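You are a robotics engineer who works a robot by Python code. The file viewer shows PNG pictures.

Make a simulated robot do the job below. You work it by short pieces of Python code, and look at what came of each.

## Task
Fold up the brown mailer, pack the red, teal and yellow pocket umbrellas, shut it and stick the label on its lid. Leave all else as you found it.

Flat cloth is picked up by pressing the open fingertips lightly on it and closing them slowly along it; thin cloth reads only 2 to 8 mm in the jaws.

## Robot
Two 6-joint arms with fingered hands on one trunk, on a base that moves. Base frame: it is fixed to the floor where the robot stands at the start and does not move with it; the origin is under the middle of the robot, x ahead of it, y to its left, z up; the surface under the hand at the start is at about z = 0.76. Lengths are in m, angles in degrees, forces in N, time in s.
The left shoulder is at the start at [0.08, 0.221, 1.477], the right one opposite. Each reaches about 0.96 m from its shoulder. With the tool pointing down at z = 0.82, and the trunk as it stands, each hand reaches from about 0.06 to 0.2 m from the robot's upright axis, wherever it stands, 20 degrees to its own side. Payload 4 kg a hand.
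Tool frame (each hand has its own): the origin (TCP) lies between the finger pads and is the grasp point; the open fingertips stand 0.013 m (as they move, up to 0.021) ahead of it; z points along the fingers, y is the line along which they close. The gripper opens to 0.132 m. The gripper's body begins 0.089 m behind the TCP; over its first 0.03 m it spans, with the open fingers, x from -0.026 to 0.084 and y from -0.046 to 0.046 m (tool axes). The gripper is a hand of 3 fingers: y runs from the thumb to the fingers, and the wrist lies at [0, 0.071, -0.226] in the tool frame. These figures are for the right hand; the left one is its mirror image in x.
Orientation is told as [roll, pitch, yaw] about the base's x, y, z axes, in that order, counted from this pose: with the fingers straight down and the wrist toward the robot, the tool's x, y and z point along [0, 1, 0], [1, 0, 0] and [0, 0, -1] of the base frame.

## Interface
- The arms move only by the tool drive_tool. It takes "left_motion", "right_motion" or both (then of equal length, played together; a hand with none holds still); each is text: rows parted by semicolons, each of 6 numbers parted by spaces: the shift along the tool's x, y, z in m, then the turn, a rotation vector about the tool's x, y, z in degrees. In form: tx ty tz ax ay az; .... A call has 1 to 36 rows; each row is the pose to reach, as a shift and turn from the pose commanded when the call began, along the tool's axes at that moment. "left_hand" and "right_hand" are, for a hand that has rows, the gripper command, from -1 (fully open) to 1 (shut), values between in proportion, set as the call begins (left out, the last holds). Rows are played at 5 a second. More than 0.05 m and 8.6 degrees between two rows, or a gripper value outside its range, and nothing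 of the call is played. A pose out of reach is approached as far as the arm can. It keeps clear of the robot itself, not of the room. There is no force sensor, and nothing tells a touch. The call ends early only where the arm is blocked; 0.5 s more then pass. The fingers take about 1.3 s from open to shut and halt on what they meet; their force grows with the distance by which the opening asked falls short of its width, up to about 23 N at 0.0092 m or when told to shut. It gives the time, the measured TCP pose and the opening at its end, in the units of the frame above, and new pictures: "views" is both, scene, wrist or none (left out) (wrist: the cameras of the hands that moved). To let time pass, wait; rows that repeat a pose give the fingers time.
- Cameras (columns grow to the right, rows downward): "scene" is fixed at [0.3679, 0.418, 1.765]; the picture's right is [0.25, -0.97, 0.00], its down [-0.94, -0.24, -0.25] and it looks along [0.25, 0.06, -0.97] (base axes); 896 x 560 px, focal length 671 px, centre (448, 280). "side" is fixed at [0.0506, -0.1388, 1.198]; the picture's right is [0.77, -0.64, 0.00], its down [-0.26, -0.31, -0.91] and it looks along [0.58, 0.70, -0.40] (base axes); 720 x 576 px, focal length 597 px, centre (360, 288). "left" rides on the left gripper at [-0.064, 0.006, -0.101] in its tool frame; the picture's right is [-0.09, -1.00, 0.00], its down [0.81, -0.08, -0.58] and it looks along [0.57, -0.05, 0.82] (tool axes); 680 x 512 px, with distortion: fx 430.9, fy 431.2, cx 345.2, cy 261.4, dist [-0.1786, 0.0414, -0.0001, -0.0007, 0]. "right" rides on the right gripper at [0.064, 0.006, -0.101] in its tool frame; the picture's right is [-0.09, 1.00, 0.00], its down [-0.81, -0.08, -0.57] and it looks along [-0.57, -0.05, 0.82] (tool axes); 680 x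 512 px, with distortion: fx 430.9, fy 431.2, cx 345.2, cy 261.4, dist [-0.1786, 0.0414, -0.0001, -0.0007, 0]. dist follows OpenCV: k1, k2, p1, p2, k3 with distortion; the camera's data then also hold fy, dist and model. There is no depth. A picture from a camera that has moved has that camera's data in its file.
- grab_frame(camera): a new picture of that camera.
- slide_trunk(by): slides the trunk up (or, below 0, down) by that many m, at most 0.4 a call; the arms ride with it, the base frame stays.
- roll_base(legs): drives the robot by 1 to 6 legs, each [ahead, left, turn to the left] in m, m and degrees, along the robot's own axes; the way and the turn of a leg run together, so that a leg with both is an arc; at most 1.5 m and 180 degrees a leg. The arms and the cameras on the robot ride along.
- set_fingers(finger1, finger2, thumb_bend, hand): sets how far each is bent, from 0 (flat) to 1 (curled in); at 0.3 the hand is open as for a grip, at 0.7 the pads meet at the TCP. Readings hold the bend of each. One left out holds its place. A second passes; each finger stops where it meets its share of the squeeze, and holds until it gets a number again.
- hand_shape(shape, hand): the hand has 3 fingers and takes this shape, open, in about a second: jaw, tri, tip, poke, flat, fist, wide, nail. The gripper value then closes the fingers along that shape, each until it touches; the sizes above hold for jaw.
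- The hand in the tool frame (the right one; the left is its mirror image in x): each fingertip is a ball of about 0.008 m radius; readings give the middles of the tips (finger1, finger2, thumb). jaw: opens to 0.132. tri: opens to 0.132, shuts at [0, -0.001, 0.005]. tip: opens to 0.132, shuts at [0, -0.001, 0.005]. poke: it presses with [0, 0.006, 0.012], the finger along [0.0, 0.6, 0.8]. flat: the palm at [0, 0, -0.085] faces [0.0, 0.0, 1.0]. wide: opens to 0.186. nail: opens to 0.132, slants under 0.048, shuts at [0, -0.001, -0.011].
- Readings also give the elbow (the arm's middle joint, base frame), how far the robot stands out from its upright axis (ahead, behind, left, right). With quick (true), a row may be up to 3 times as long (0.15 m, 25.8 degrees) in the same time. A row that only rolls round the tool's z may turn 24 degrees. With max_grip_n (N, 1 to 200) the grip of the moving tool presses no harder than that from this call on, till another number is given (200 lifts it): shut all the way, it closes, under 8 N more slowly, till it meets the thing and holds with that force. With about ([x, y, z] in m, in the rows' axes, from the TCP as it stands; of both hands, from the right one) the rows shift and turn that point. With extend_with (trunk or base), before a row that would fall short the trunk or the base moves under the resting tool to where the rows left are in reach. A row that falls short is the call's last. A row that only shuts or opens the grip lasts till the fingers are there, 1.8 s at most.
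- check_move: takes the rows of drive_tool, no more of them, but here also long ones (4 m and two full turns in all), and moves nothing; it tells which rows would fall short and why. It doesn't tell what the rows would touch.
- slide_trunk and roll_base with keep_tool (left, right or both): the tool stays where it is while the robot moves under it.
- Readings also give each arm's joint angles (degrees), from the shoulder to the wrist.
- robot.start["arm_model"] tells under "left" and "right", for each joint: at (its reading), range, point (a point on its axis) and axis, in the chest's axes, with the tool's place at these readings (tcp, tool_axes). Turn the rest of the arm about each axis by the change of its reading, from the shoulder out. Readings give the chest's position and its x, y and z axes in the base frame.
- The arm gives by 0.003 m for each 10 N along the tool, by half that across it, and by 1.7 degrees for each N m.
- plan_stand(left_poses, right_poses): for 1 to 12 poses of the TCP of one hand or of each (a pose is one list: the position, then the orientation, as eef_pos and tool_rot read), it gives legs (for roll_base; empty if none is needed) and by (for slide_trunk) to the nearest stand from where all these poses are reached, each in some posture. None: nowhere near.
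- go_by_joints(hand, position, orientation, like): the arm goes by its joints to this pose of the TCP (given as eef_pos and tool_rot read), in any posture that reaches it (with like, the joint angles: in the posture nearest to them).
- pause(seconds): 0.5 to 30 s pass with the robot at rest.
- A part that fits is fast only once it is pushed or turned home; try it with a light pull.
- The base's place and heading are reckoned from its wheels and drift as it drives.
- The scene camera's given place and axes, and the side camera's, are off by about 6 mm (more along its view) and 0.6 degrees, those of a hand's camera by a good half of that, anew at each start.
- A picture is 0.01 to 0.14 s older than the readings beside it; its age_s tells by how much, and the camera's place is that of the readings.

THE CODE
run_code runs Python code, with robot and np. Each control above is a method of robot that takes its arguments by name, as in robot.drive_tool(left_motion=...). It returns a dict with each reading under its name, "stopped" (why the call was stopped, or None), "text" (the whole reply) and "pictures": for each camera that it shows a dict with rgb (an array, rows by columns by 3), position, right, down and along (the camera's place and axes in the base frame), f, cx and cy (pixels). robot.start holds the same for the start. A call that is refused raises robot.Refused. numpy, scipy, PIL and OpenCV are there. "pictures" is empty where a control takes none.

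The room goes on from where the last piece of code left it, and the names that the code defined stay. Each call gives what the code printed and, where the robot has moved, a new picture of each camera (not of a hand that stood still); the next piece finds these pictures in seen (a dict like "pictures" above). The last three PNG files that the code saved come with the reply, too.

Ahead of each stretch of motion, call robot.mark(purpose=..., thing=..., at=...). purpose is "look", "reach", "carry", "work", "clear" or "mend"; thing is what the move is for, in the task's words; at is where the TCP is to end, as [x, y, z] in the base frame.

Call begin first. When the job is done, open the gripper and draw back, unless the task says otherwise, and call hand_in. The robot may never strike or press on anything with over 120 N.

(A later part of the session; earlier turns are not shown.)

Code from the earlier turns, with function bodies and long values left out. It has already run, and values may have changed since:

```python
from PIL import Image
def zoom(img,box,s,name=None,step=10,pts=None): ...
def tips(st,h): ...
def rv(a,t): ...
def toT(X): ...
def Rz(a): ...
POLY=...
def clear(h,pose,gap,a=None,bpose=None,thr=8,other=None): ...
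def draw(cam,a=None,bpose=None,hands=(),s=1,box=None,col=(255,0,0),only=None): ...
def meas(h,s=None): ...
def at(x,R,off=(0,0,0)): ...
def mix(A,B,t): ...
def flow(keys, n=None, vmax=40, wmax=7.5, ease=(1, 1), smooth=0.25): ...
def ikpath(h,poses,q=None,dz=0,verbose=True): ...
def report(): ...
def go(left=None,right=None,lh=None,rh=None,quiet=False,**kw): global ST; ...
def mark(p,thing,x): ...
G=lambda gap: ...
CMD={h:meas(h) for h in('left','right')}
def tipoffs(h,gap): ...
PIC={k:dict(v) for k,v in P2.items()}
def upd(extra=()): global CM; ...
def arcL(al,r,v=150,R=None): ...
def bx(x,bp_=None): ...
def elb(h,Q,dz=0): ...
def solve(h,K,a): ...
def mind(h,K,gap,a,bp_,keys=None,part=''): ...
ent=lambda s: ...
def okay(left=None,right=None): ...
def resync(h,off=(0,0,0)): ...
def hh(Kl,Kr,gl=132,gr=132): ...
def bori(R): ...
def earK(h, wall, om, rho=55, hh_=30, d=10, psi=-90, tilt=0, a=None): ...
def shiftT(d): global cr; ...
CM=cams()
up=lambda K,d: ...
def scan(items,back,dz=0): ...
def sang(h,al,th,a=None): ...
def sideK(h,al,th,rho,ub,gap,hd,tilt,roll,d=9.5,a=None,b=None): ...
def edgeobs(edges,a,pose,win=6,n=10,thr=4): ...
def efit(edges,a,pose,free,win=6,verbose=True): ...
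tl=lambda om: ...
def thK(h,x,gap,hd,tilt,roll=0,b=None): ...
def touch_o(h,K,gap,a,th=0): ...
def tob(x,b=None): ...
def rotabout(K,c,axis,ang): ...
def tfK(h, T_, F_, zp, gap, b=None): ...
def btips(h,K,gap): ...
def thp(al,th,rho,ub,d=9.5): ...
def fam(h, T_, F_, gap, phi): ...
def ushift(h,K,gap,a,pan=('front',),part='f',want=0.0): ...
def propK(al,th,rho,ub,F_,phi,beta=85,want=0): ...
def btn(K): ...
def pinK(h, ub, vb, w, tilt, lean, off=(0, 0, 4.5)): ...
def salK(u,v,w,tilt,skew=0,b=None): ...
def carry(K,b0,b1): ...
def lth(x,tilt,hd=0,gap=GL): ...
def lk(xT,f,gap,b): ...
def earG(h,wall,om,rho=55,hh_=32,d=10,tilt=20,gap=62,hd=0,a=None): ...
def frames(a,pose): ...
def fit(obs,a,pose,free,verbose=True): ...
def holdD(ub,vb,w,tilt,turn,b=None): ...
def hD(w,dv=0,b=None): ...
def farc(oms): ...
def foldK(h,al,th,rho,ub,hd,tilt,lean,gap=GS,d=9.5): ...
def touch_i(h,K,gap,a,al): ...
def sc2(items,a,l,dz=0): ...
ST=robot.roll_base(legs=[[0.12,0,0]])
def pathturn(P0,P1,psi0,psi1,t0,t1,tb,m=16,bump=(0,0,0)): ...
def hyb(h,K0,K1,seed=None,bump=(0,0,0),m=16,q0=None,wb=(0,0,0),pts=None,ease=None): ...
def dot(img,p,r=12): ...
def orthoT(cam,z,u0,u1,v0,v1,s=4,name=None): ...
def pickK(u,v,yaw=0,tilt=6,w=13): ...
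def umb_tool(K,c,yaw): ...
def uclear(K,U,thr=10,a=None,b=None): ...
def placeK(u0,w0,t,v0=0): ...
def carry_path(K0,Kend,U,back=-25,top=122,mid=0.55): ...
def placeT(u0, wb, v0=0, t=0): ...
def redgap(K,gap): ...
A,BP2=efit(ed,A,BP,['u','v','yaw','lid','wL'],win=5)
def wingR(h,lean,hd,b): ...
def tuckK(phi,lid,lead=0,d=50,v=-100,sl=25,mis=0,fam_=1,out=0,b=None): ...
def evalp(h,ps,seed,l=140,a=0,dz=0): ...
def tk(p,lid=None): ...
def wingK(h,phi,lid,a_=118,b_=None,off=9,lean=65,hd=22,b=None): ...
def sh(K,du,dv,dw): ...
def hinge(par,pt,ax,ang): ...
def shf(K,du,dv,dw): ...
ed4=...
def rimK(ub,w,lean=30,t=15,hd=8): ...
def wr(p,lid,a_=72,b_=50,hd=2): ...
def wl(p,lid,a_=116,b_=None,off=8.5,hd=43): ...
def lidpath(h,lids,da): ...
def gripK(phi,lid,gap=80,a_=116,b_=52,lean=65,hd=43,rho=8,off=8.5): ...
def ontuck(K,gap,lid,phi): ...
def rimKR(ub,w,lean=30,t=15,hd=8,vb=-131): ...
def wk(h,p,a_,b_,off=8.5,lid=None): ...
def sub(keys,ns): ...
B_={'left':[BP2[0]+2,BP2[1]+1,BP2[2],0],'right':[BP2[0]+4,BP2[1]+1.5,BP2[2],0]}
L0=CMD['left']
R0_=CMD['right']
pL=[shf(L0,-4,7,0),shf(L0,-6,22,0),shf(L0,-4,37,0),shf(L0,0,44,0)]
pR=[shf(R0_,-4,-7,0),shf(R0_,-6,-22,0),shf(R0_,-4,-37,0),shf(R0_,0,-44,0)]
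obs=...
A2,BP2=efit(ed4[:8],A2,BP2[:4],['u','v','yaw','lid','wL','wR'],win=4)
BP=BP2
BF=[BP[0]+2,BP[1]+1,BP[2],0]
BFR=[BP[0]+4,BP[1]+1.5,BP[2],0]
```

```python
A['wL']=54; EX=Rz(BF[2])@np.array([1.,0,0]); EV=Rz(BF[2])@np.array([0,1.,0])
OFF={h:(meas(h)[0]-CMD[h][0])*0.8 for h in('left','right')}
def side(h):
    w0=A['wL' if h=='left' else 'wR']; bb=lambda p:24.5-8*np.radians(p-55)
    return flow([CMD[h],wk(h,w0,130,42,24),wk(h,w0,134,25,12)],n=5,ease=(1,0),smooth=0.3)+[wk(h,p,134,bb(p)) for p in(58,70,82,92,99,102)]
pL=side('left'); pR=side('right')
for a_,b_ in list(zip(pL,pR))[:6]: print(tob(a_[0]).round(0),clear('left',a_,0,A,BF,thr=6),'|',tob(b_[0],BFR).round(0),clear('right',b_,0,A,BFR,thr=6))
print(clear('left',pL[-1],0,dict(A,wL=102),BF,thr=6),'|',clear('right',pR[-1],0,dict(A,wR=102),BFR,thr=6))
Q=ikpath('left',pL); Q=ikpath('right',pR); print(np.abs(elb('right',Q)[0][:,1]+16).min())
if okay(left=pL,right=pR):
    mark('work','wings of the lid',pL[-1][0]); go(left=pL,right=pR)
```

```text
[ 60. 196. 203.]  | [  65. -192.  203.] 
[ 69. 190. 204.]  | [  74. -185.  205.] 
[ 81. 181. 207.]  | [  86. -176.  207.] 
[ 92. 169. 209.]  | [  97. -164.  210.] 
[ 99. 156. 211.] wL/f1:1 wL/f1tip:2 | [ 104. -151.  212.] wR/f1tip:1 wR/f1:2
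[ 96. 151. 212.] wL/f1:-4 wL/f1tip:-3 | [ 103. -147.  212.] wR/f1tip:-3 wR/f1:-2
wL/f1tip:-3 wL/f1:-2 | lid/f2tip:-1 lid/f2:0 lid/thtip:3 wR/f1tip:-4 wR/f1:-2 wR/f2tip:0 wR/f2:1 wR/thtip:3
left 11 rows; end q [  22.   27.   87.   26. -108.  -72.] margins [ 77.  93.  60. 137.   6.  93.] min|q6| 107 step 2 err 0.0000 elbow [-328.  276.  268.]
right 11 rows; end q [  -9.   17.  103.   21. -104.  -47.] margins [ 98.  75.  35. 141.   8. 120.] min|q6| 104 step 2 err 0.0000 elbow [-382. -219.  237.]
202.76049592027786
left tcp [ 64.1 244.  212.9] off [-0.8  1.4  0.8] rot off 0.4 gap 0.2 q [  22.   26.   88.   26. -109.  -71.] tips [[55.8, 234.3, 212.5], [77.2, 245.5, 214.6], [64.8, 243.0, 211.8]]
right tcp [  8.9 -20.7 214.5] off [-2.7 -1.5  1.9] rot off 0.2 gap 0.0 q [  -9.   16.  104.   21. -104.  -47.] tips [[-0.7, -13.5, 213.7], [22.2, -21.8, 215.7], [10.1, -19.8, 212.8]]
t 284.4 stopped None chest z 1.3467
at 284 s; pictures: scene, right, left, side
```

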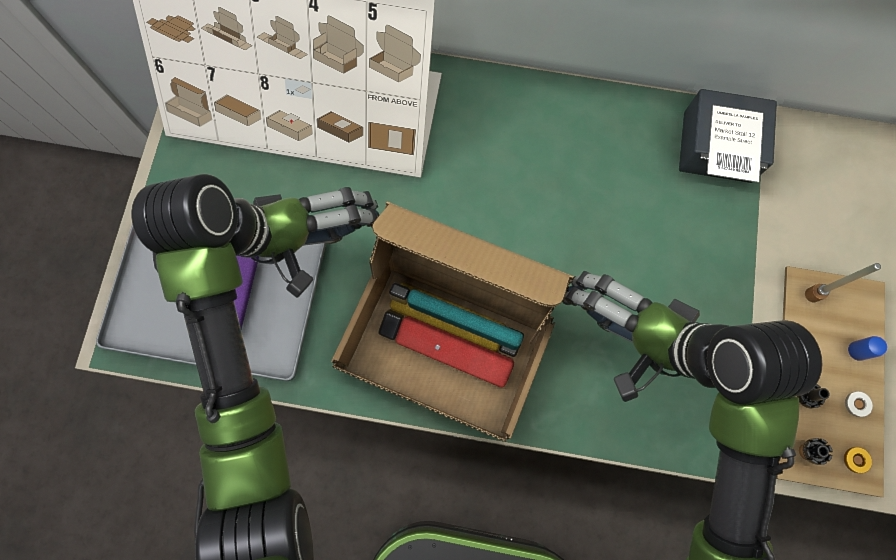

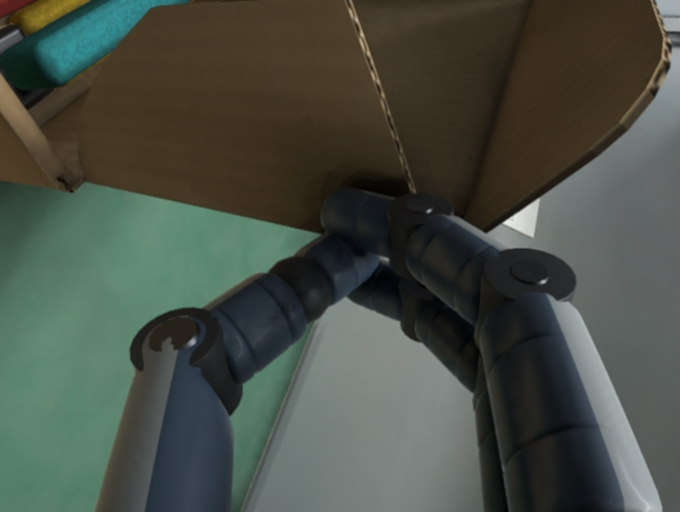

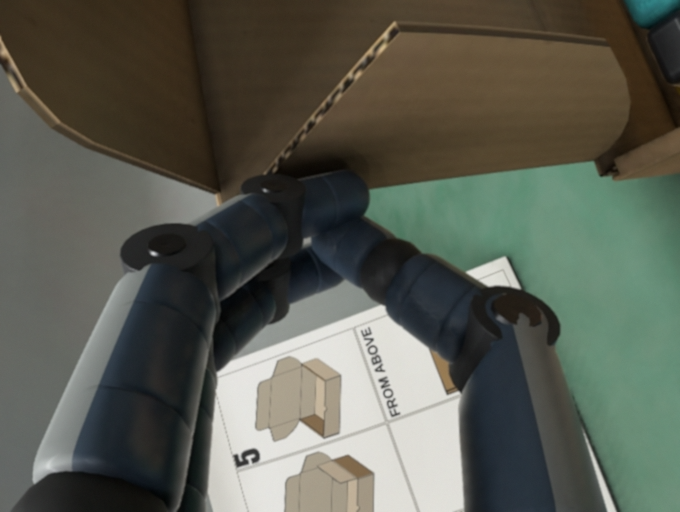

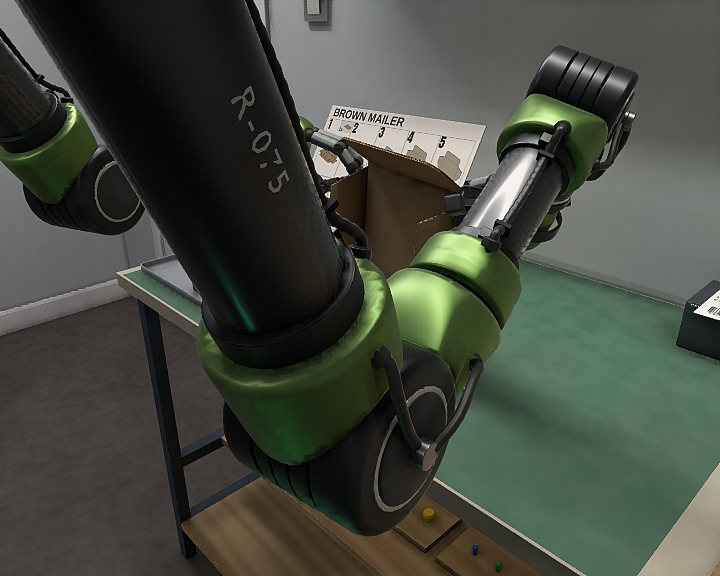

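```python
upd()
obs=[('scene','front',(-162.7,128),(333,364)),('scene','front',(-162.7,-128),(508,439)),('scene','lid',(329,120.5),(389,202)),('scene','lid',(329,-120.5),(573,277))]
A2,BP2=fit(obs,dict(A,lid=1),BP,['u','v','yaw','lid'])
A2,BP2=efit(ed4[:6],A2,BP2[:4],['u','v','yaw','lid'],win=4)
A.update(lid=A2['lid'],wL=100,wR=100)
def lidpath(h,lids,da,db=0):
    b=BF if h=='left' else BFR; x=toT(tips(ST,h))[0]; R_,t_=frames(A,b)['lid']; loc=(x-t_)@R_; print(h,(loc-[163.5,0,0]).round(1)); out=[]
    for L in lids:
        R2,t2=frames(dict(A,lid=L),b)['lid']; f=(L-A['lid'])/(lids[-1]-A['lid'])
        out.append((CMD[h][0]+R2@(loc+[-da*f,0,db*f])+t2-x,CMD[h][1]))
    return out
lids=[A['lid']+d for d in(1.5,5,9.5,14,18)]
pL=lidpath('left',lids,4); pR=lidpath('right',lids,4)
if okay(left=pL,right=pR):
    mark('work','lid of the mailer',bx([-15,135,140])); go(left=pL,right=pR)
```

```text
{'u': -55.8, 'v': 128.8, 'yaw': -13.2, 'lid': 1.5} res [1.3 1.2 1.8 1.6]
{'u': -58.8, 'v': 130.5, 'yaw': -13.3, 'lid': 0.6} n 58 rms 0.96
left [133.5 125.9  16.2]
right [ 134.6 -129.2   16.3]
left tcp [ 24.1 250.6 202.6] off [-1.6 -1.2  2.8] rot off 0.3 gap 0.2 q [  25.   21.   95.   26. -111.  -73.] tips [[15.8, 240.9, 202.2], [37.2, 252.1, 204.3], [24.7, 249.6, 201.5]]
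right tcp [-30.2  -7.3 201.8] off [-2.3  2.7  1.5] rot off 0.1 gap 0.0 q [ -11.   10.  110.   20. -104.  -45.] tips [[-38.8, 2.0, 201.5], [-16.9, -8.3, 203.0], [-29.1, -6.3, 200.1]]
t 285.9 stopped None chest z 1.3466
at 286 s; pictures: scene, right, left, side
```

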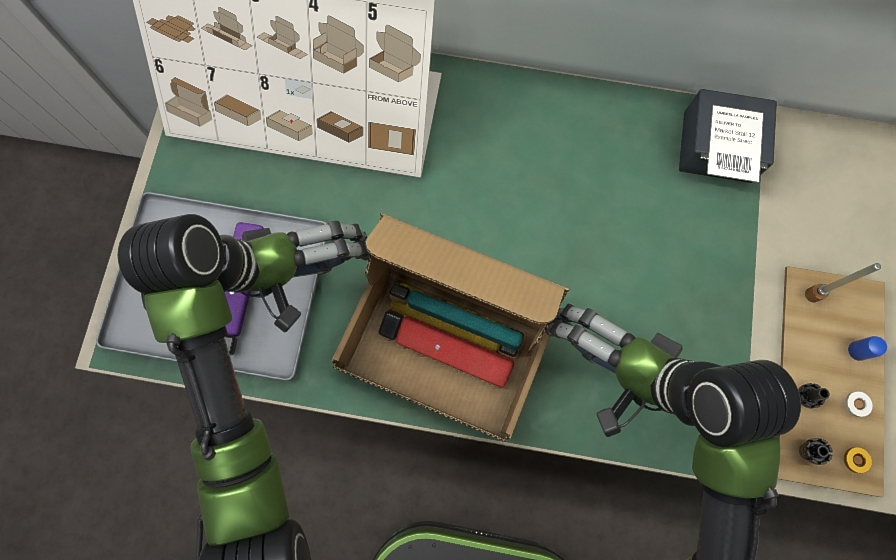

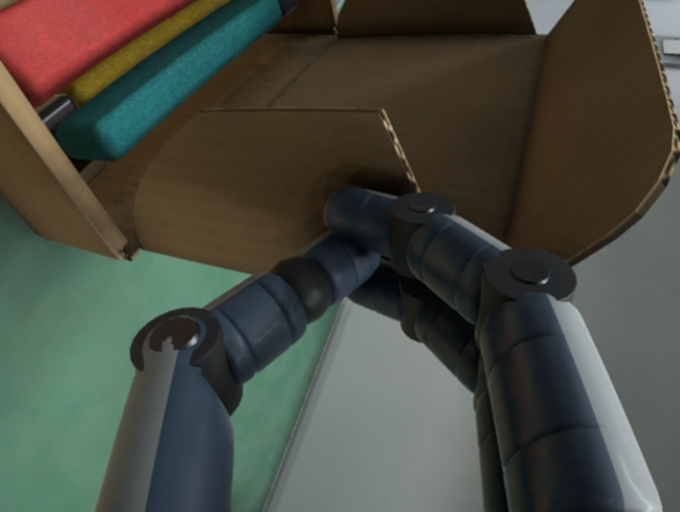

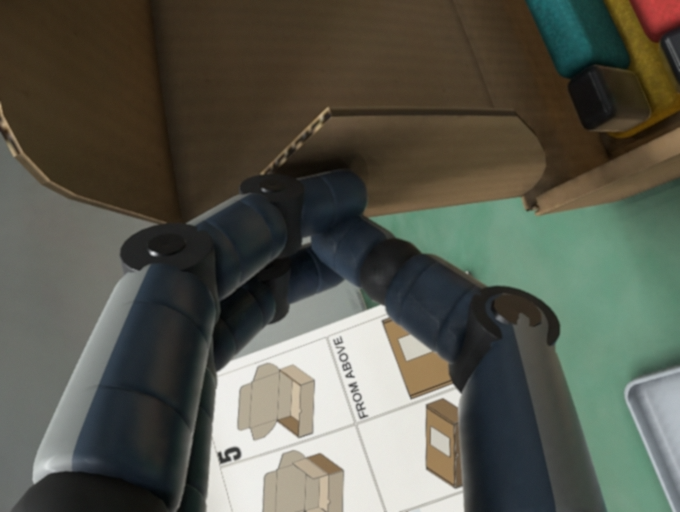

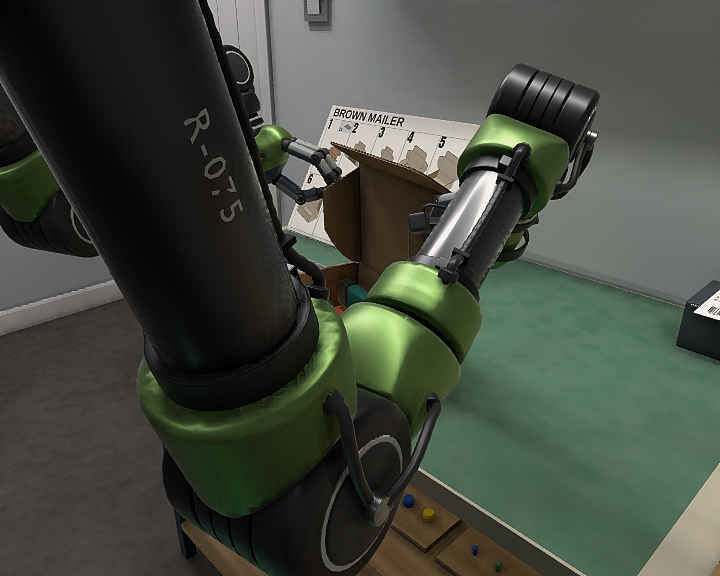

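```python
upd()
obs=[('scene','front',(-162.7,128),(333,364)),('scene','front',(-162.7,-128),(508,439)),('scene','lid',(329,120.5),(383,213)),('scene','lid',(329,-120.5),(568,288))]
A2,BP2=fit(obs,dict(A,lid=6),BP,['u','v','yaw','lid'])
A2,BP2=efit(ed4[:6],A2,BP2[:4],['u','v','yaw','lid'],win=4)
A.update(lid=A2['lid'],wL=96,wR=96)
R_,t_=frames(A,BFR)['lid']; print((toT(tips(ST,'right'))[0]-t_)@R_-[163.5,0,0])
def gripK(phi,lid,gap=66,a_=122,b_=40,lean=65,hd=43,rho=0,off=8.5,b=None):
    b=b or BF; R_,t_=frames(dict(A,lid=lid,wL=phi),b)['wL']
    R=rv(-EV,np.radians(rho))@wingR('left',lean,hd,b)
    return at(R_@[163.5+a_,119.5+b_,-off]+t_,R,tipoffs('left',gap)[2])
for gap,a_,b_ in((66,122,40),(66,126,38),(60,130,38),(70,120,36)):
    K=gripK(97,5,gap,a_,b_); print(gap,a_,b_,ontuck(K,gap,5,54),clear('left',K,gap,dict(A,wL=97,lid=5),BF,thr=9),ikpath('left',[K],verbose=False)[0].round(0))
for L in(20,40,58):
    K=gripK(97,L,66,110,40+(L-5)*0.25,rho=(L-5)*0.82); print(L,ontuck(K,66,L,62),clear('left',K,66,dict(A,wL=97,lid=L,tuck=62),BF,thr=14),evalp('left',[K],[27,18,97,26,-110,-75],l=0))
```

```text
{'u': -55.7, 'v': 129.2, 'yaw': -13.1, 'lid': 6.9} res [1.2 1.2 1.7 1.7]
{'u': -59.4, 'v': 130.4, 'yaw': -13.0, 'lid': 6.1} n 60 rms 0.84
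[ 124.13953869 -122.75855383   44.1671897 ]
66 122 40 [[39.0, 89.0, -11.0], [25.0, 105.0, -21.0]] tuck/f1tip:2 tuck/f1:3 wL/thtip:-1 wL/th:2 [  22.   23.   99.   27. -115.  -68.]
66 126 38 [[40.0, 89.0, -15.0], [26.0, 105.0, -26.0]] tuck/f1tip:6 tuck/f1:8 wL/thtip:-1 wL/th:2 [  22.   23.   99.   28. -115.  -68.]
60 130 38 [[41.0, 91.0, -13.0], [26.0, 107.0, -24.0]] tuck/f1tip:4 tuck/f1:6 wL/thtip:-1 wL/th:2 [  22.   23.   99.   28. -115.  -68.]
70 120 36 [[36.0, 88.0, -15.0], [22.0, 105.0, -26.0]] tuck/f1tip:6 tuck/f1:7 wL/thtip:-1 wL/th:2 [  22.   23.   98.   27. -114.  -68.]
20 [[32.0, 88.0, -5.0], [16.0, 105.0, -13.0]] lid/f2tip:10 tuck/f1tip:-4 tuck/f1:-2 tuck/f2tip:3 tuck/f2:5 wL/thtip:-1 wL/th:2 (array([[  27.434062  ,   11.32313152,  105.07550391,   33.69182144,
        -102.45153152,  -77.01903119]]), array([ 80.,  77.,  42., 130.,  13.,  95.]), 0, 266, 102)
40 [[31.0, 88.0, -4.0], [15.0, 104.0, -10.0]] lid/f2tip:8 lid/f2:12 tuck/f1tip:-6 tuck/f1:-3 tuck/f2tip:1 tuck/f2:3 wL/thtip:-1 wL/th:2 (array([[ 34.52081029,   0.14447348, 104.64085474,  45.66200021,
        -85.92288737, -94.02177467]]), array([ 72.,  66.,  42., 118.,  29.,  78.]), 0, 238, 86)
58 [[31.0, 87.0, -2.0], [14.0, 104.0, -8.0]] lid/f2tip:6 lid/f2:10 tuck/f1tip:-7 tuck/f1:-4 tuck/f2tip:-2 tuck/f2:1 eFL/th:6 oL/th:2 rL/th:2 rL/thtip:13 iL/th:5 iL/thtip:13 wL/thtip:-1 wL/th:2 (array([[  39.33923572,   -4.29313355,   94.11352591,   61.51843447,
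         -73.89383552, -116.04494208]]), array([ 68.,  62.,  53., 102.,  41.,  56.]), 0, 223, 74)
at 286 s; pictures: none, as the robot has not moved
```

```python
import inspect
from PIL import Image
for c in ['scene','side','left']:
    r=robot.grab_frame(camera=c)
    Image.fromarray(r['pictures'][c]['rgb']).save(f'/tmp/g_{c}.png')
report()
```

```text
left tcp [ 24.1 250.6 202.6] off [-1.6 -1.2  2.8] rot off 0.3 gap 0.2 q [  25.   21.   95.   26. -111.  -73.] tips [[15.8, 240.9, 202.2], [37.2, 252.1, 204.3], [24.7, 249.6, 201.5]]
right tcp [-30.2  -7.3 201.8] off [-2.3  2.7  1.5] rot off 0.1 gap 0.0 q [ -11.   10.  110.   20. -104.  -45.] tips [[-38.8, 2.0, 201.5], [-16.9, -8.3, 203.0], [-29.1, -6.3, 200.1]]
t 285.9 stopped None chest z 1.3466
at 286 s; pictures: g_scene.png, g_side.png, g_left.png
```

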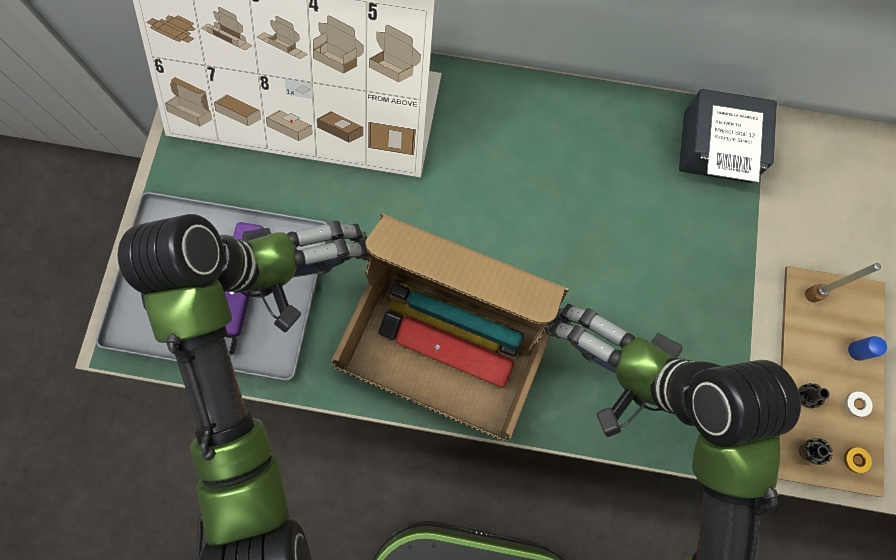

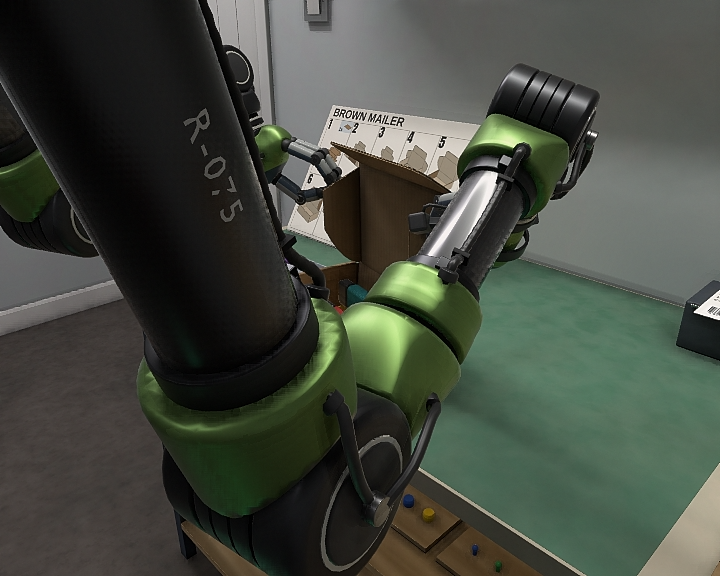

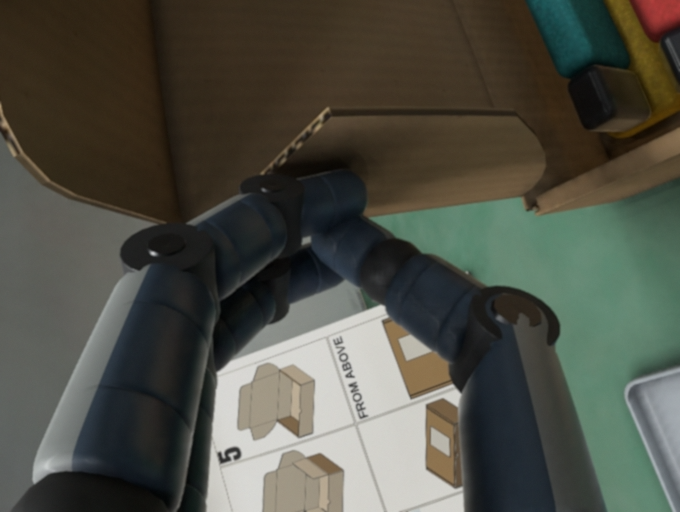

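```python
upd(['scene','side','left'])
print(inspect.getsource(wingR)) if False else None
print('left R',CMD['left'][1].round(2), 'EX',EX,'EV',EV)
print(POLY['wL'],POLY['tuck'],POLY['lid'])
for gap in (62,68,74):
  for hd in (43,48,55):
    for rho in (0,5):
        K=gripK(97,6,gap,122,38,65,hd,rho)
        Q=ikpath('left',[K],verbose=False)
        print(gap,hd,rho,ontuck(K,gap,6,54),Q[0].round(0),np.abs(elb('left',Q)[0][:,1]+16).round(0),clear('left',K,gap,dict(A,wL=97),BF,4))
```

```text
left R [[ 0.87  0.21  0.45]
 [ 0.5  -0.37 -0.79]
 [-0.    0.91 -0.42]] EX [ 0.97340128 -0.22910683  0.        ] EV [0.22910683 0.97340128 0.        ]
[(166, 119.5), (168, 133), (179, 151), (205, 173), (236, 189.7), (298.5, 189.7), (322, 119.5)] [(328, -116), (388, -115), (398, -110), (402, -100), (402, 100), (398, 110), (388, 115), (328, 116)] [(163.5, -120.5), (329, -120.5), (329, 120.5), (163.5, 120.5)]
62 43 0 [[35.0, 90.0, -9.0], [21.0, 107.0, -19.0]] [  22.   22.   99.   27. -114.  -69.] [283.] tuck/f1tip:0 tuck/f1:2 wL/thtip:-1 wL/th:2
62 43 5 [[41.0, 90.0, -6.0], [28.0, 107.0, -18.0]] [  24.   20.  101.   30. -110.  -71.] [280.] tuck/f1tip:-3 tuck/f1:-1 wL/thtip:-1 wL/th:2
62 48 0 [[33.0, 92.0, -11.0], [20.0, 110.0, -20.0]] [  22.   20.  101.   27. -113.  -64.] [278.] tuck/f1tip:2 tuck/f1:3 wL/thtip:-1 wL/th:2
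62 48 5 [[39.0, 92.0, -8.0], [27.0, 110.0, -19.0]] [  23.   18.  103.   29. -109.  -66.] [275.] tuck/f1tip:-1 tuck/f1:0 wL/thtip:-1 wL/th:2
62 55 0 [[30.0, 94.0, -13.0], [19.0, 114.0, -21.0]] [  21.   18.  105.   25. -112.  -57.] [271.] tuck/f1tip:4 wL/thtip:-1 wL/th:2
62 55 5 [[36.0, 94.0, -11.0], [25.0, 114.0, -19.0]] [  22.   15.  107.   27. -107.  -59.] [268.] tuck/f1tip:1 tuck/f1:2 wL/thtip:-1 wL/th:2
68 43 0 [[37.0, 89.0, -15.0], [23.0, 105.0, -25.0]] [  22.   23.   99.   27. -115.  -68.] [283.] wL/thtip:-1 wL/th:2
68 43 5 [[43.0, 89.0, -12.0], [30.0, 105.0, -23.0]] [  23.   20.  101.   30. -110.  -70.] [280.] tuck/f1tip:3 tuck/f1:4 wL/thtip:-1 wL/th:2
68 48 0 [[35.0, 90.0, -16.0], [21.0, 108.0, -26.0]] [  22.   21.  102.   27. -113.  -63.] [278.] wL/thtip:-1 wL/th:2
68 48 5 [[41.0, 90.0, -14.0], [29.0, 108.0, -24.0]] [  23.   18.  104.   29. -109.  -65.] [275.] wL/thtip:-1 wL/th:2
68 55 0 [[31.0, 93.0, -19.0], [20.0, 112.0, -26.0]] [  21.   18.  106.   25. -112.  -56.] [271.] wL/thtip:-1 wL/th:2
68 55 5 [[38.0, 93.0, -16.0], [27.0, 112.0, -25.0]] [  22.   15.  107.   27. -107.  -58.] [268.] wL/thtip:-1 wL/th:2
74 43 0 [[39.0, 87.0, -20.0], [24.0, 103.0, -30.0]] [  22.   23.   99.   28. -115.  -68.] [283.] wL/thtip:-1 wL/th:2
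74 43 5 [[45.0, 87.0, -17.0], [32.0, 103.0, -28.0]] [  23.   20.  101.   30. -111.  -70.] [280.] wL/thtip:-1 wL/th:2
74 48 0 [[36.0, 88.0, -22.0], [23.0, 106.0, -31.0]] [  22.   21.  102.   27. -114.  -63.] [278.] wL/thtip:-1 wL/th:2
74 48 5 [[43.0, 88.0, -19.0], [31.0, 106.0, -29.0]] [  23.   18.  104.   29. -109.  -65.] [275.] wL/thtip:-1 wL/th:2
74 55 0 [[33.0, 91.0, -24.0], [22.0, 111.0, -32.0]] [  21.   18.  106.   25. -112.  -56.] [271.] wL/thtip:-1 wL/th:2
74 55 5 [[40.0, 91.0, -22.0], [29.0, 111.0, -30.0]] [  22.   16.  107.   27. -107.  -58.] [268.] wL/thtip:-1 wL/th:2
at 286 s; pictures: none, as the robot has not moved
```

```python
K0=CMD['left']; K1=(K0[0]+EV*52+[0,0,3],K0[1])
K2=gripK(55,6,68,122,40,65,48,5,off=20)
print(K0[0].round(),K1[0].round(),K2[0].round())
a55=dict(A,wL=55)
for t in (0,.25,.5,.75,1):
    K=mix(K1,K2,t)
    print(t,[ (g,clear('left',K,g,a55,BF,10)) for g in (0,35,68)])
for ph in (55,65,75,85,97):
    K=gripK(ph,6,68,122,38,65,48,5); print(ph,ontuck(K,68,6,54),clear('left',K,68,dict(A,wL=ph),BF,8))
ikpath('left',[K1,K2]);
im=draw(CM['scene'],A,BP,hands=[('left',K2,68)],s=2.5,box=(200,160,640,460)); Image.fromarray(im).save('/tmp/a.png')
```

```text
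[ 26. 252. 200.] [ 38. 302. 203.] [ 51. 260. 241.]
0 [(0, ''), (35, ''), (68, '')]
0.25 [(0, 'wL/f1tip:8 wL/f1:9'), (35, ''), (68, '')]
0.5 [(0, 'wL/f1tip:4 wL/f1:7'), (35, ''), (68, '')]
0.75 [(0, 'wL/f1tip:4 wL/f1:8'), (35, ''), (68, '')]
1 [(0, 'wL/f1tip:7 wL/thtip:8 wL/th:8'), (35, 'tuck/f1tip:8 wL/thtip:9 wL/th:10'), (68, '')]
55 [[31.0, 115.0, -21.0], [18.0, 133.0, -31.0]] wL/thtip:-1 wL/th:-1
65 [[35.0, 110.0, -18.0], [22.0, 128.0, -29.0]] wL/thtip:-1 wL/th:0
75 [[37.0, 104.0, -16.0], [25.0, 122.0, -26.0]] tuck/f1tip:7 tuck/f1:8 wL/thtip:-1 wL/th:1
85 [[40.0, 98.0, -15.0], [27.0, 116.0, -25.0]] tuck/f1tip:5 tuck/f1:6 wL/thtip:-1 wL/th:2
97 [[41.0, 90.0, -14.0], [29.0, 108.0, -24.0]] tuck/f1tip:4 tuck/f1:6 wL/thtip:-1 wL/th:2
left 2 rows; end q [  25.   23.   96.   29. -108.  -68.] margins [ 78.  89.  51. 135.   5.  93.] min|q6| 108 step 10 err 0.0001 elbow [-351.  276.  255.]
at 286 s; pictures: a.png
```

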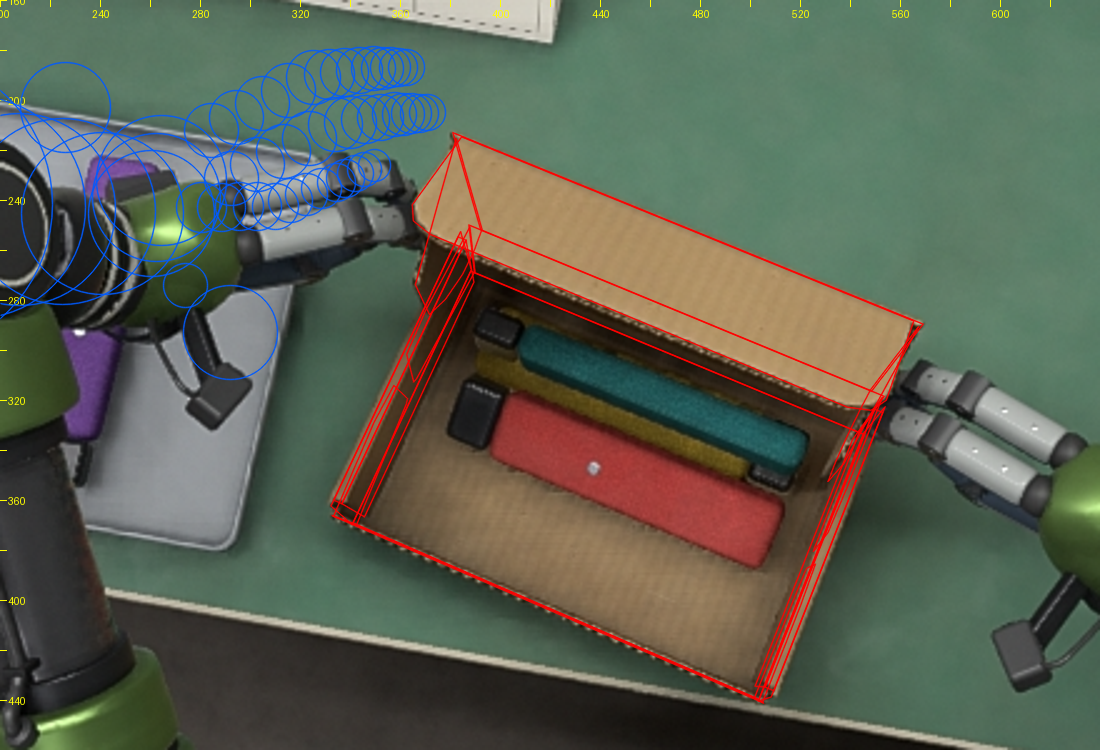

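```python
mark('mend','brown mailer lid and left wing',K2[0])
go(left=[mix(K0,K1,t) for t in (.3,.7,1)],quiet=True)
go(left=[mix(K1,K2,t) for t in (.12,.42,.78,1)],lh=G(68),max_grip_n=15)
```

```text
left tcp [ 49.2 259.6 240.7] off [-1.6  0.1  0.1] rot off 0.4 gap 67.4 q [  25.   23.   97.   29. -108.  -68.] tips [[49.2, 235.3, 277.5], [68.8, 248.2, 279.1], [43.4, 270.6, 199.9]]
right tcp [-31.8  -9.3 202.3] off [-3.8  0.7  2. ] rot off 0.1 gap 0.0 q [ -11.   10.  110.   20. -104.  -45.] tips [[-40.4, 0.1, 202.0], [-18.5, -10.3, 203.5], [-30.6, -8.3, 200.6]]
t 288.3 stopped None chest z 1.3467
at 288 s; pictures: scene, left, side
```

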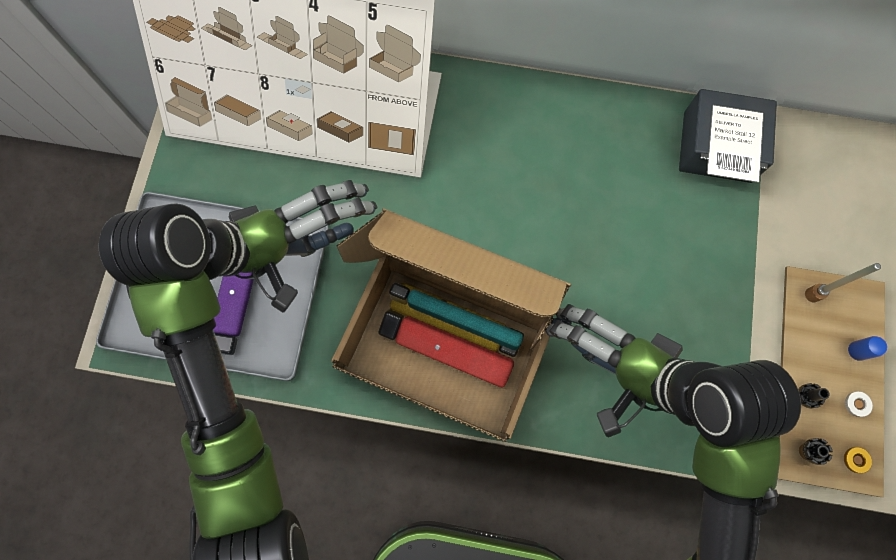

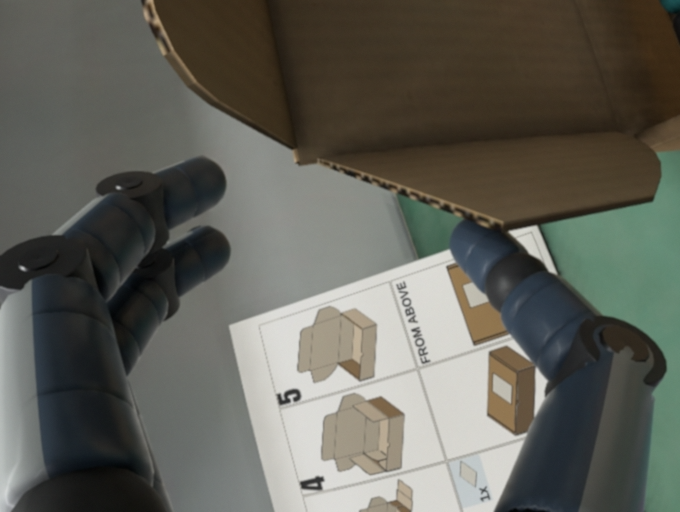

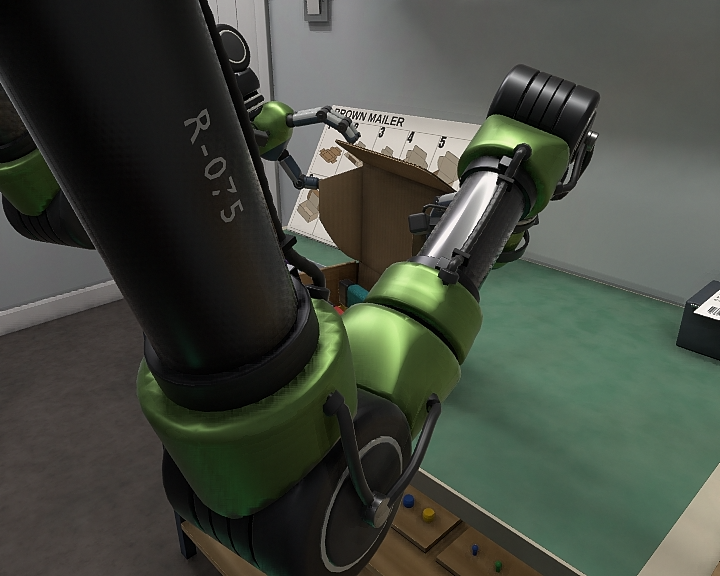

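```python
upd()
print([ (e[0] if isinstance(e[0],str) else '?',)+tuple(e[1:]) for e in ed4][:8])
a55=dict(A,wL=55)
Image.fromarray(draw(CM['scene'],a55,BP,s=3,box=(300,170,620,450))).save('/tmp/a.png')
Image.fromarray(draw(CM['left'],a55,BF,hands=[('left',meas('left'),67.4)],s=1.6,only=['lid','tuck','wL'])).save('/tmp/b.png')
Image.fromarray(draw(CM['side'],a55,BP,s=4,box=(260,90,500,320),only=['lid','tuck','wL','wR'])).save('/tmp/c.png')
```

```text
[('scene', 'tuck', (402, -80), (402, 95)), ('scene', 'tuck', (330, 116), (385, 115)), ('scene', 'tuck', (330, -116), (385, -115)), ('scene', 'front', (-162.7, -125), (-162.7, -30)), ('scene', 'front', (-162.7, 30), (-162.7, 125)), ('scene', 'lid', (329, -110), (329, 110)), ('scene', 'wR', (298.5, -189.7), (322, -119.5)), ('scene', 'wL', (298.5, 189.7), (322, 119.5))]
at 288 s; pictures: a.png, b.png, c.png
```

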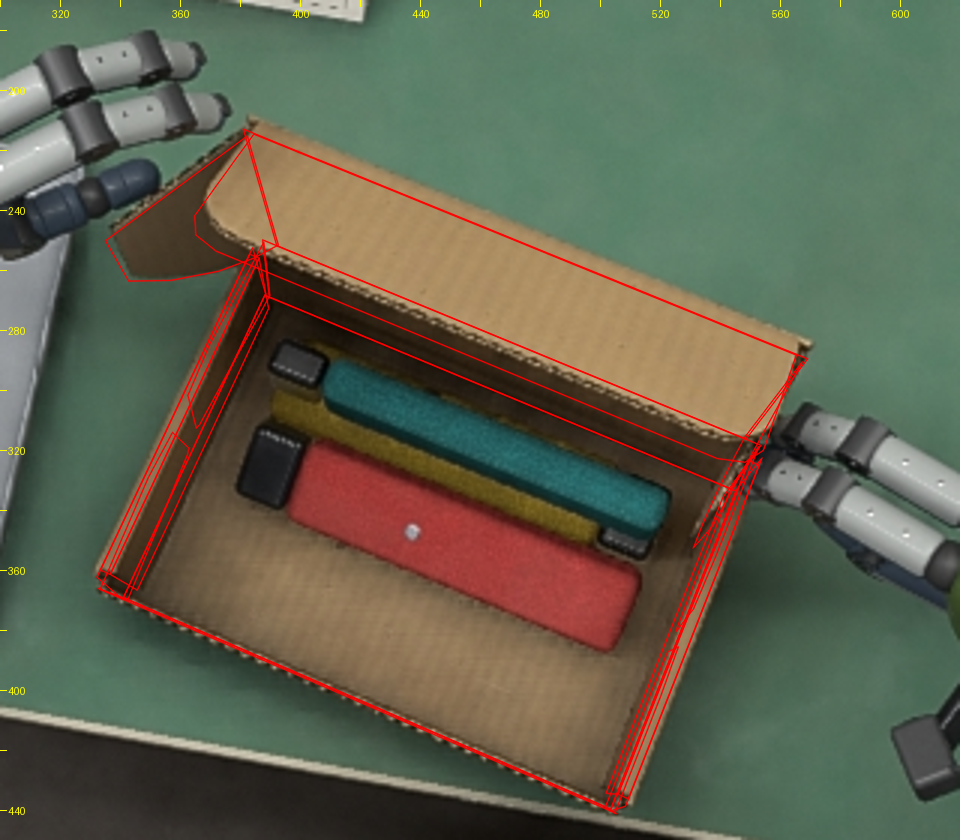

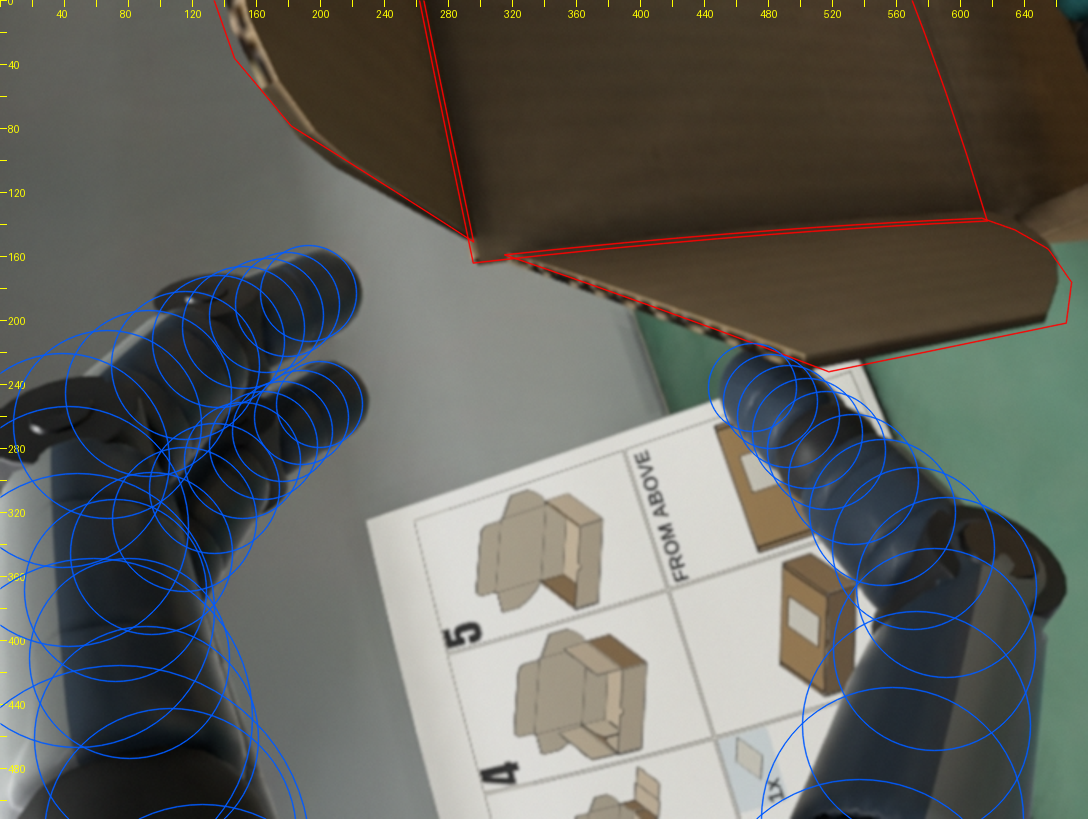

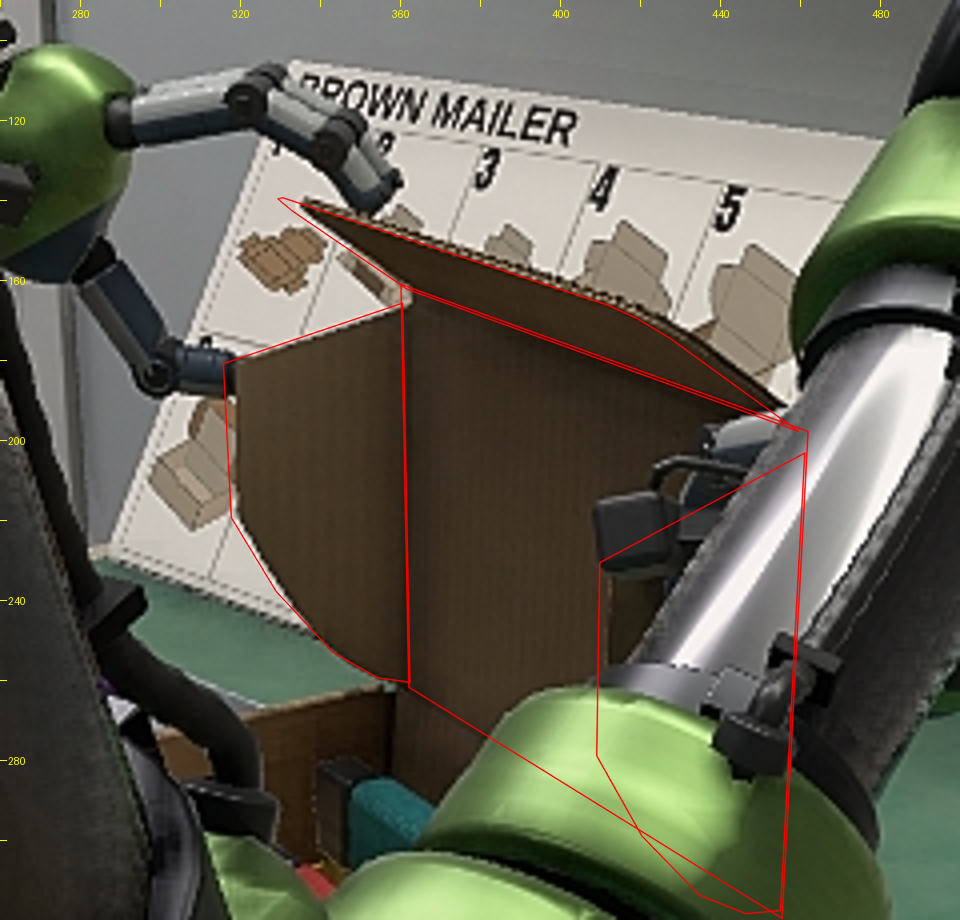

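```python
A['lid']=5
def cornK(lid,phi,d,rho,gap=67.5,vth=124.0,lean=65,hd=48,z=-8.9,b=None):
    b=b or BF; R=rv(-EV,np.radians(rho))@wingR('left',lean,hd,b); Rt,tt=frames(dict(A,lid=lid,tuck=phi),b)['tuck']; o=tipoffs('left',gap)
    K=at(Rt@[328+d,0,z]+tt,R,o[0]); th=K[0]+R@o[2]; return K[0]+EV*(vth-tob(th,b)[1]),R
def inlid(x,lid,b=None):
    R_,t_=frames(dict(A,lid=lid),b or BF)['lid']; return ((x-t_)@R_-[163.5,0,0]).round(1)
plan=[(5,54,40,5,-14),(7,60,39,6,-8.9),(12,63,39,10,-8.9),(20,66,39,17,-8.9),(28,69,39,24,-8.9),(36,71,39,30,-8.9),(44,72,39,36,-8.9),(52,72,39,42,-8.9)]
Ks=[cornK(l,p,d,r,z=z) for l,p,d,r,z in plan]
Q=ikpath('left',Ks)
for (l,p,d,r,z),K,q in zip(plan,Ks,Q):
    th=K[0]+K[1]@tipoffs('left',67.5)[2]
    print(l,K[0].round(),'thumb',inlid(th,l),'w',th[2].round(),q.round(0),ontuck(K,67.5,l,p),clear('left',K,67.5,dict(A,lid=l,tuck=p,wL=96),BF,8))
print(np.abs(elb('left',Q)[0][:,1]+16).round())
Rs=lidpath('right',[p[0] for p in plan[1:]],0,0)
Qr=ikpath('right',Rs)
for p,K,q in zip(plan[1:],Rs,Qr): print(p[0],K[0].round(),q.round(),clear('right',K,0,dict(A,lid=p[0],tuck=p[1]),BFR,8))
print(np.abs(elb('right',Qr)[0][:,1]+16).round())
```

```text
left 8 rows; end q [  40.   -6.   97.   61.  -73. -110.] margins [ 67.  60.  39. 103.   6.  62.] min|q6| 73 step 10 err 0.0001 elbow [-518.  201.  209.]
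5 [ 30. 229. 241.] thumb [122.1 124.   36.3] w 200.0 [  23.   19.  103.   29. -109.  -65.] [[40.0, 91.0, -14.0], [28.0, 109.0, -25.0]] tuck/f1tip:5 tuck/f1:6 wL/thtip:-2 wL/th:2
7 [ 19. 231. 232.] thumb [114.7 124.   42.8] w 191.0 [  24.   16.  104.   29. -107.  -67.] [[39.0, 91.0, -9.0], [26.0, 109.0, -18.0]] tuck/f1tip:-1 tuck/f1:1 wL/thtip:-1 wL/th:3
12 [  5. 235. 226.] thumb [113.3 124.   45.6] w 185.0 [  26.   13.  106.   32. -104.  -69.] [[39.0, 91.0, -9.0], [25.0, 109.0, -17.0]] tuck/f1tip:0 tuck/f1:1 tuck/f2tip:8 wL/thtip:-1 wL/th:3
20 [-16. 240. 215.] thumb [112.  124.   48.2] w 174.0 [ 29.   7. 108.  36. -96. -75.] [[39.0, 91.0, -9.0], [25.0, 109.0, -16.0]] tuck/f1tip:0 tuck/f1:2 tuck/f2tip:7 wL/thtip:0 wL/th:3
28 [-35. 244. 201.] thumb [110.5 124.   50.7] w 160.0 [ 32.   2. 108.  41. -89. -83.] [[39.0, 91.0, -9.0], [24.0, 109.0, -15.0]] tuck/f1tip:0 tuck/f1:2 tuck/f2tip:6 tuck/f2:8 wL/thtip:0 wL/th:3
36 [-52. 248. 184.] thumb [110.  124.   54.2] w 145.0 [ 35.  -2. 106.  47. -83. -91.] [[39.0, 91.0, -9.0], [24.0, 109.0, -14.0]] tuck/f1tip:0 tuck/f1:2 tuck/f2tip:4 tuck/f2:7 wL/thtip:0 wL/th:4
44 [-66. 251. 166.] thumb [110.2 124.   57.1] w 128.0 [  37.   -5.  103.   53.  -78. -100.] [[39.0, 91.0, -9.0], [23.0, 109.0, -13.0]] tuck/f1tip:0 tuck/f1:2 tuck/f2tip:4 tuck/f2:7 wL/thtip:1 wL/th:4
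52 [-78. 254. 147.] thumb [111.  124.   59.7] w 110.0 [  40.   -6.   97.   61.  -73. -110.] [[39.0, 91.0, -9.0], [23.0, 109.0, -13.0]] tuck/f1tip:-1 tuck/f1:2 tuck/f2tip:3 tuck/f2:6 wL/thtip:1 wL/th:4
[276. 273. 268. 257. 244. 232. 223. 217.]
right [ 123.8 -125.1   47.6]
right 7 rows; end q [-16.  -3. 112.  18. -92. -44.] margins [ 91.  63.  34. 144.  12. 127.] min|q6| 92 step 3 err 0.0001 elbow [-505. -234.  208.]
7 [-32.  -9. 199.] [ -11.   10.  109.   20. -103.  -45.] wR/f1tip:-3 wR/f1:-1 wR/f2tip:0 wR/f2:2 wR/thtip:6
12 [-42.  -7. 194.] [ -12.    8.  111.   20. -102.  -45.] wR/f1tip:-3 wR/f1:-1 wR/f2tip:0 wR/f2:2 wR/thtip:6
20 [-58.  -3. 184.] [ -13.    6.  112.   19. -101.  -44.] wR/f1tip:-3 wR/f1:-1 wR/f2tip:0 wR/f2:2 wR/thtip:6
28 [-71.   0. 172.] [-14.   3. 113.  19. -99. -44.] wR/f1tip:-3 wR/f1:-2 wR/f2tip:0 wR/f2:2 wR/thtip:6
36 [-83.   3. 158.] [-15.   1. 113.  19. -97. -44.] wR/f1tip:-3 wR/f1:-2 wR/f2tip:1 wR/f2:2 wR/thtip:6
44 [-93.   5. 143.] [-15.  -1. 113.  18. -95. -44.] wR/f1tip:-3 wR/f1:-2 wR/f2tip:1 wR/f2:2 wR/thtip:7
52 [-101.    7.  126.] [-16.  -3. 112.  18. -92. -44.] wR/f1tip:-3 wR/f1:-2 wR/f2tip:1 wR/f2:2 wR/thtip:7
[205. 206. 208. 210. 213. 216. 218.]
at 288 s; pictures: none, as the robot has not moved
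```

```python
plan=[(5,54,40,5,-14),(7,60,39,7,-8.9),(12,63,39,11.5,-8.9),(20,66,38.5,19,-8.9),(28,69,38,26,-8.9),(36,71,37.5,33,-8.9),(44,72,37,40,-8.9),(52,72,37,46,-8.9)]
Ks=[cornK(l,p,d,r,z=z) for l,p,d,r,z in plan]
Q=ikpath('left',Ks); print(np.abs(elb('left',Q)[0][:,1]+16).round())
for (l,p,d,r,z),K,q in zip(plan,Ks,Q):
    th=K[0]+K[1]@tipoffs('left',67.5)[2]
    print(l,'thumb',inlid(th,l),'w',th[2].round(),q.round(0),clear('left',K,67.5,dict(A,lid=l,tuck=p,wL=96),BF,3))
app=[gripK(55,5,67.5,122,38,65,48,5,off=12),gripK(64,5,67.5,122,38,65,48,5),gripK(78,5,67.5,122,37,65,48,5),gripK(90,5,67.5,122,36.5,65,48,5)]
Lp=app+[Ks[0],mix(Ks[0],Ks[1],.5),Ks[1],Ks[2],mix(Ks[2],Ks[3],.6),Ks[3]]
Rl=lidpath('right',[7,12,16.8,20],0,0)
Rp=[CMD['right']]*6+Rl
if okay(left=Lp,right=Rp):
    mark('work','brown mailer lid',Ks[3][0]); go(left=Lp,right=Rp)
```

```text
left 8 rows; end q [  39.   -6.   95.   65.  -71. -114.] margins [68. 60. 39. 99.  6. 58.] min|q6| 71 step 11 err 0.0001 elbow [-516.  203.  209.]
[276. 273. 267. 255. 243. 232. 223. 219.]
5 thumb [122.1 124.   36.3] w 200.0 [  23.   19.  103.   29. -109.  -65.] wL/thtip:-2 wL/th:2
7 thumb [114.4 124.   41.5] w 191.0 [  24.   16.  104.   30. -106.  -67.] tuck/f1tip:-1 tuck/f1:1 wL/thtip:-1 wL/th:2
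12 thumb [113.  124.   43.5] w 185.0 [  26.   12.  106.   32. -102.  -70.] tuck/f1tip:0 tuck/f1:1 wL/thtip:-1 wL/th:3
20 thumb [111.2 124.   45.1] w 174.0 [ 29.   6. 108.  37. -94. -76.] tuck/f1tip:0 tuck/f1:1 wL/thtip:-1 wL/th:3
28 thumb [109.6 124.   47.1] w 161.0 [ 32.   2. 107.  43. -87. -84.] tuck/f1tip:0 tuck/f1:2 wL/thtip:0
36 thumb [108.6 124.   48.8] w 146.0 [ 35.  -2. 105.  49. -80. -93.] tuck/f1tip:0 tuck/f1:2 wL/thtip:0
44 thumb [108.2 124.   50. ] w 131.0 [  37.   -5.  100.   57.  -75. -103.] tuck/f1tip:0 tuck/f1:2 wL/thtip:0
52 thumb [108.8 124.   52.6] w 114.0 [  39.   -6.   95.   65.  -71. -114.] tuck/f1tip:-1 tuck/f1:2 wL/thtip:0
right [ 123.8 -125.1   47.6]
left tcp [-14.  239.8 215.7] off [0.6 0.6 0.7] rot off 0.5 gap 67.7 q [ 29.   6. 109.  37. -95. -76.] tips [[-22.8, 216.6, 253.8], [-4.0, 230.7, 258.2], [-10.0, 248.6, 174.2]]
right tcp [-60.1  -2.1 185.6] off [-2.6  0.9  1.9] rot off 0.1 gap 0.0 q [ -13.    5.  114.   20. -102.  -44.] tips [[-68.7, 7.2, 185.3], [-46.8, -3.1, 186.8], [-59.0, -1.1, 183.9]]
t 292.9 stopped None chest z 1.3473
at 293 s; pictures: scene, right, left, side
```

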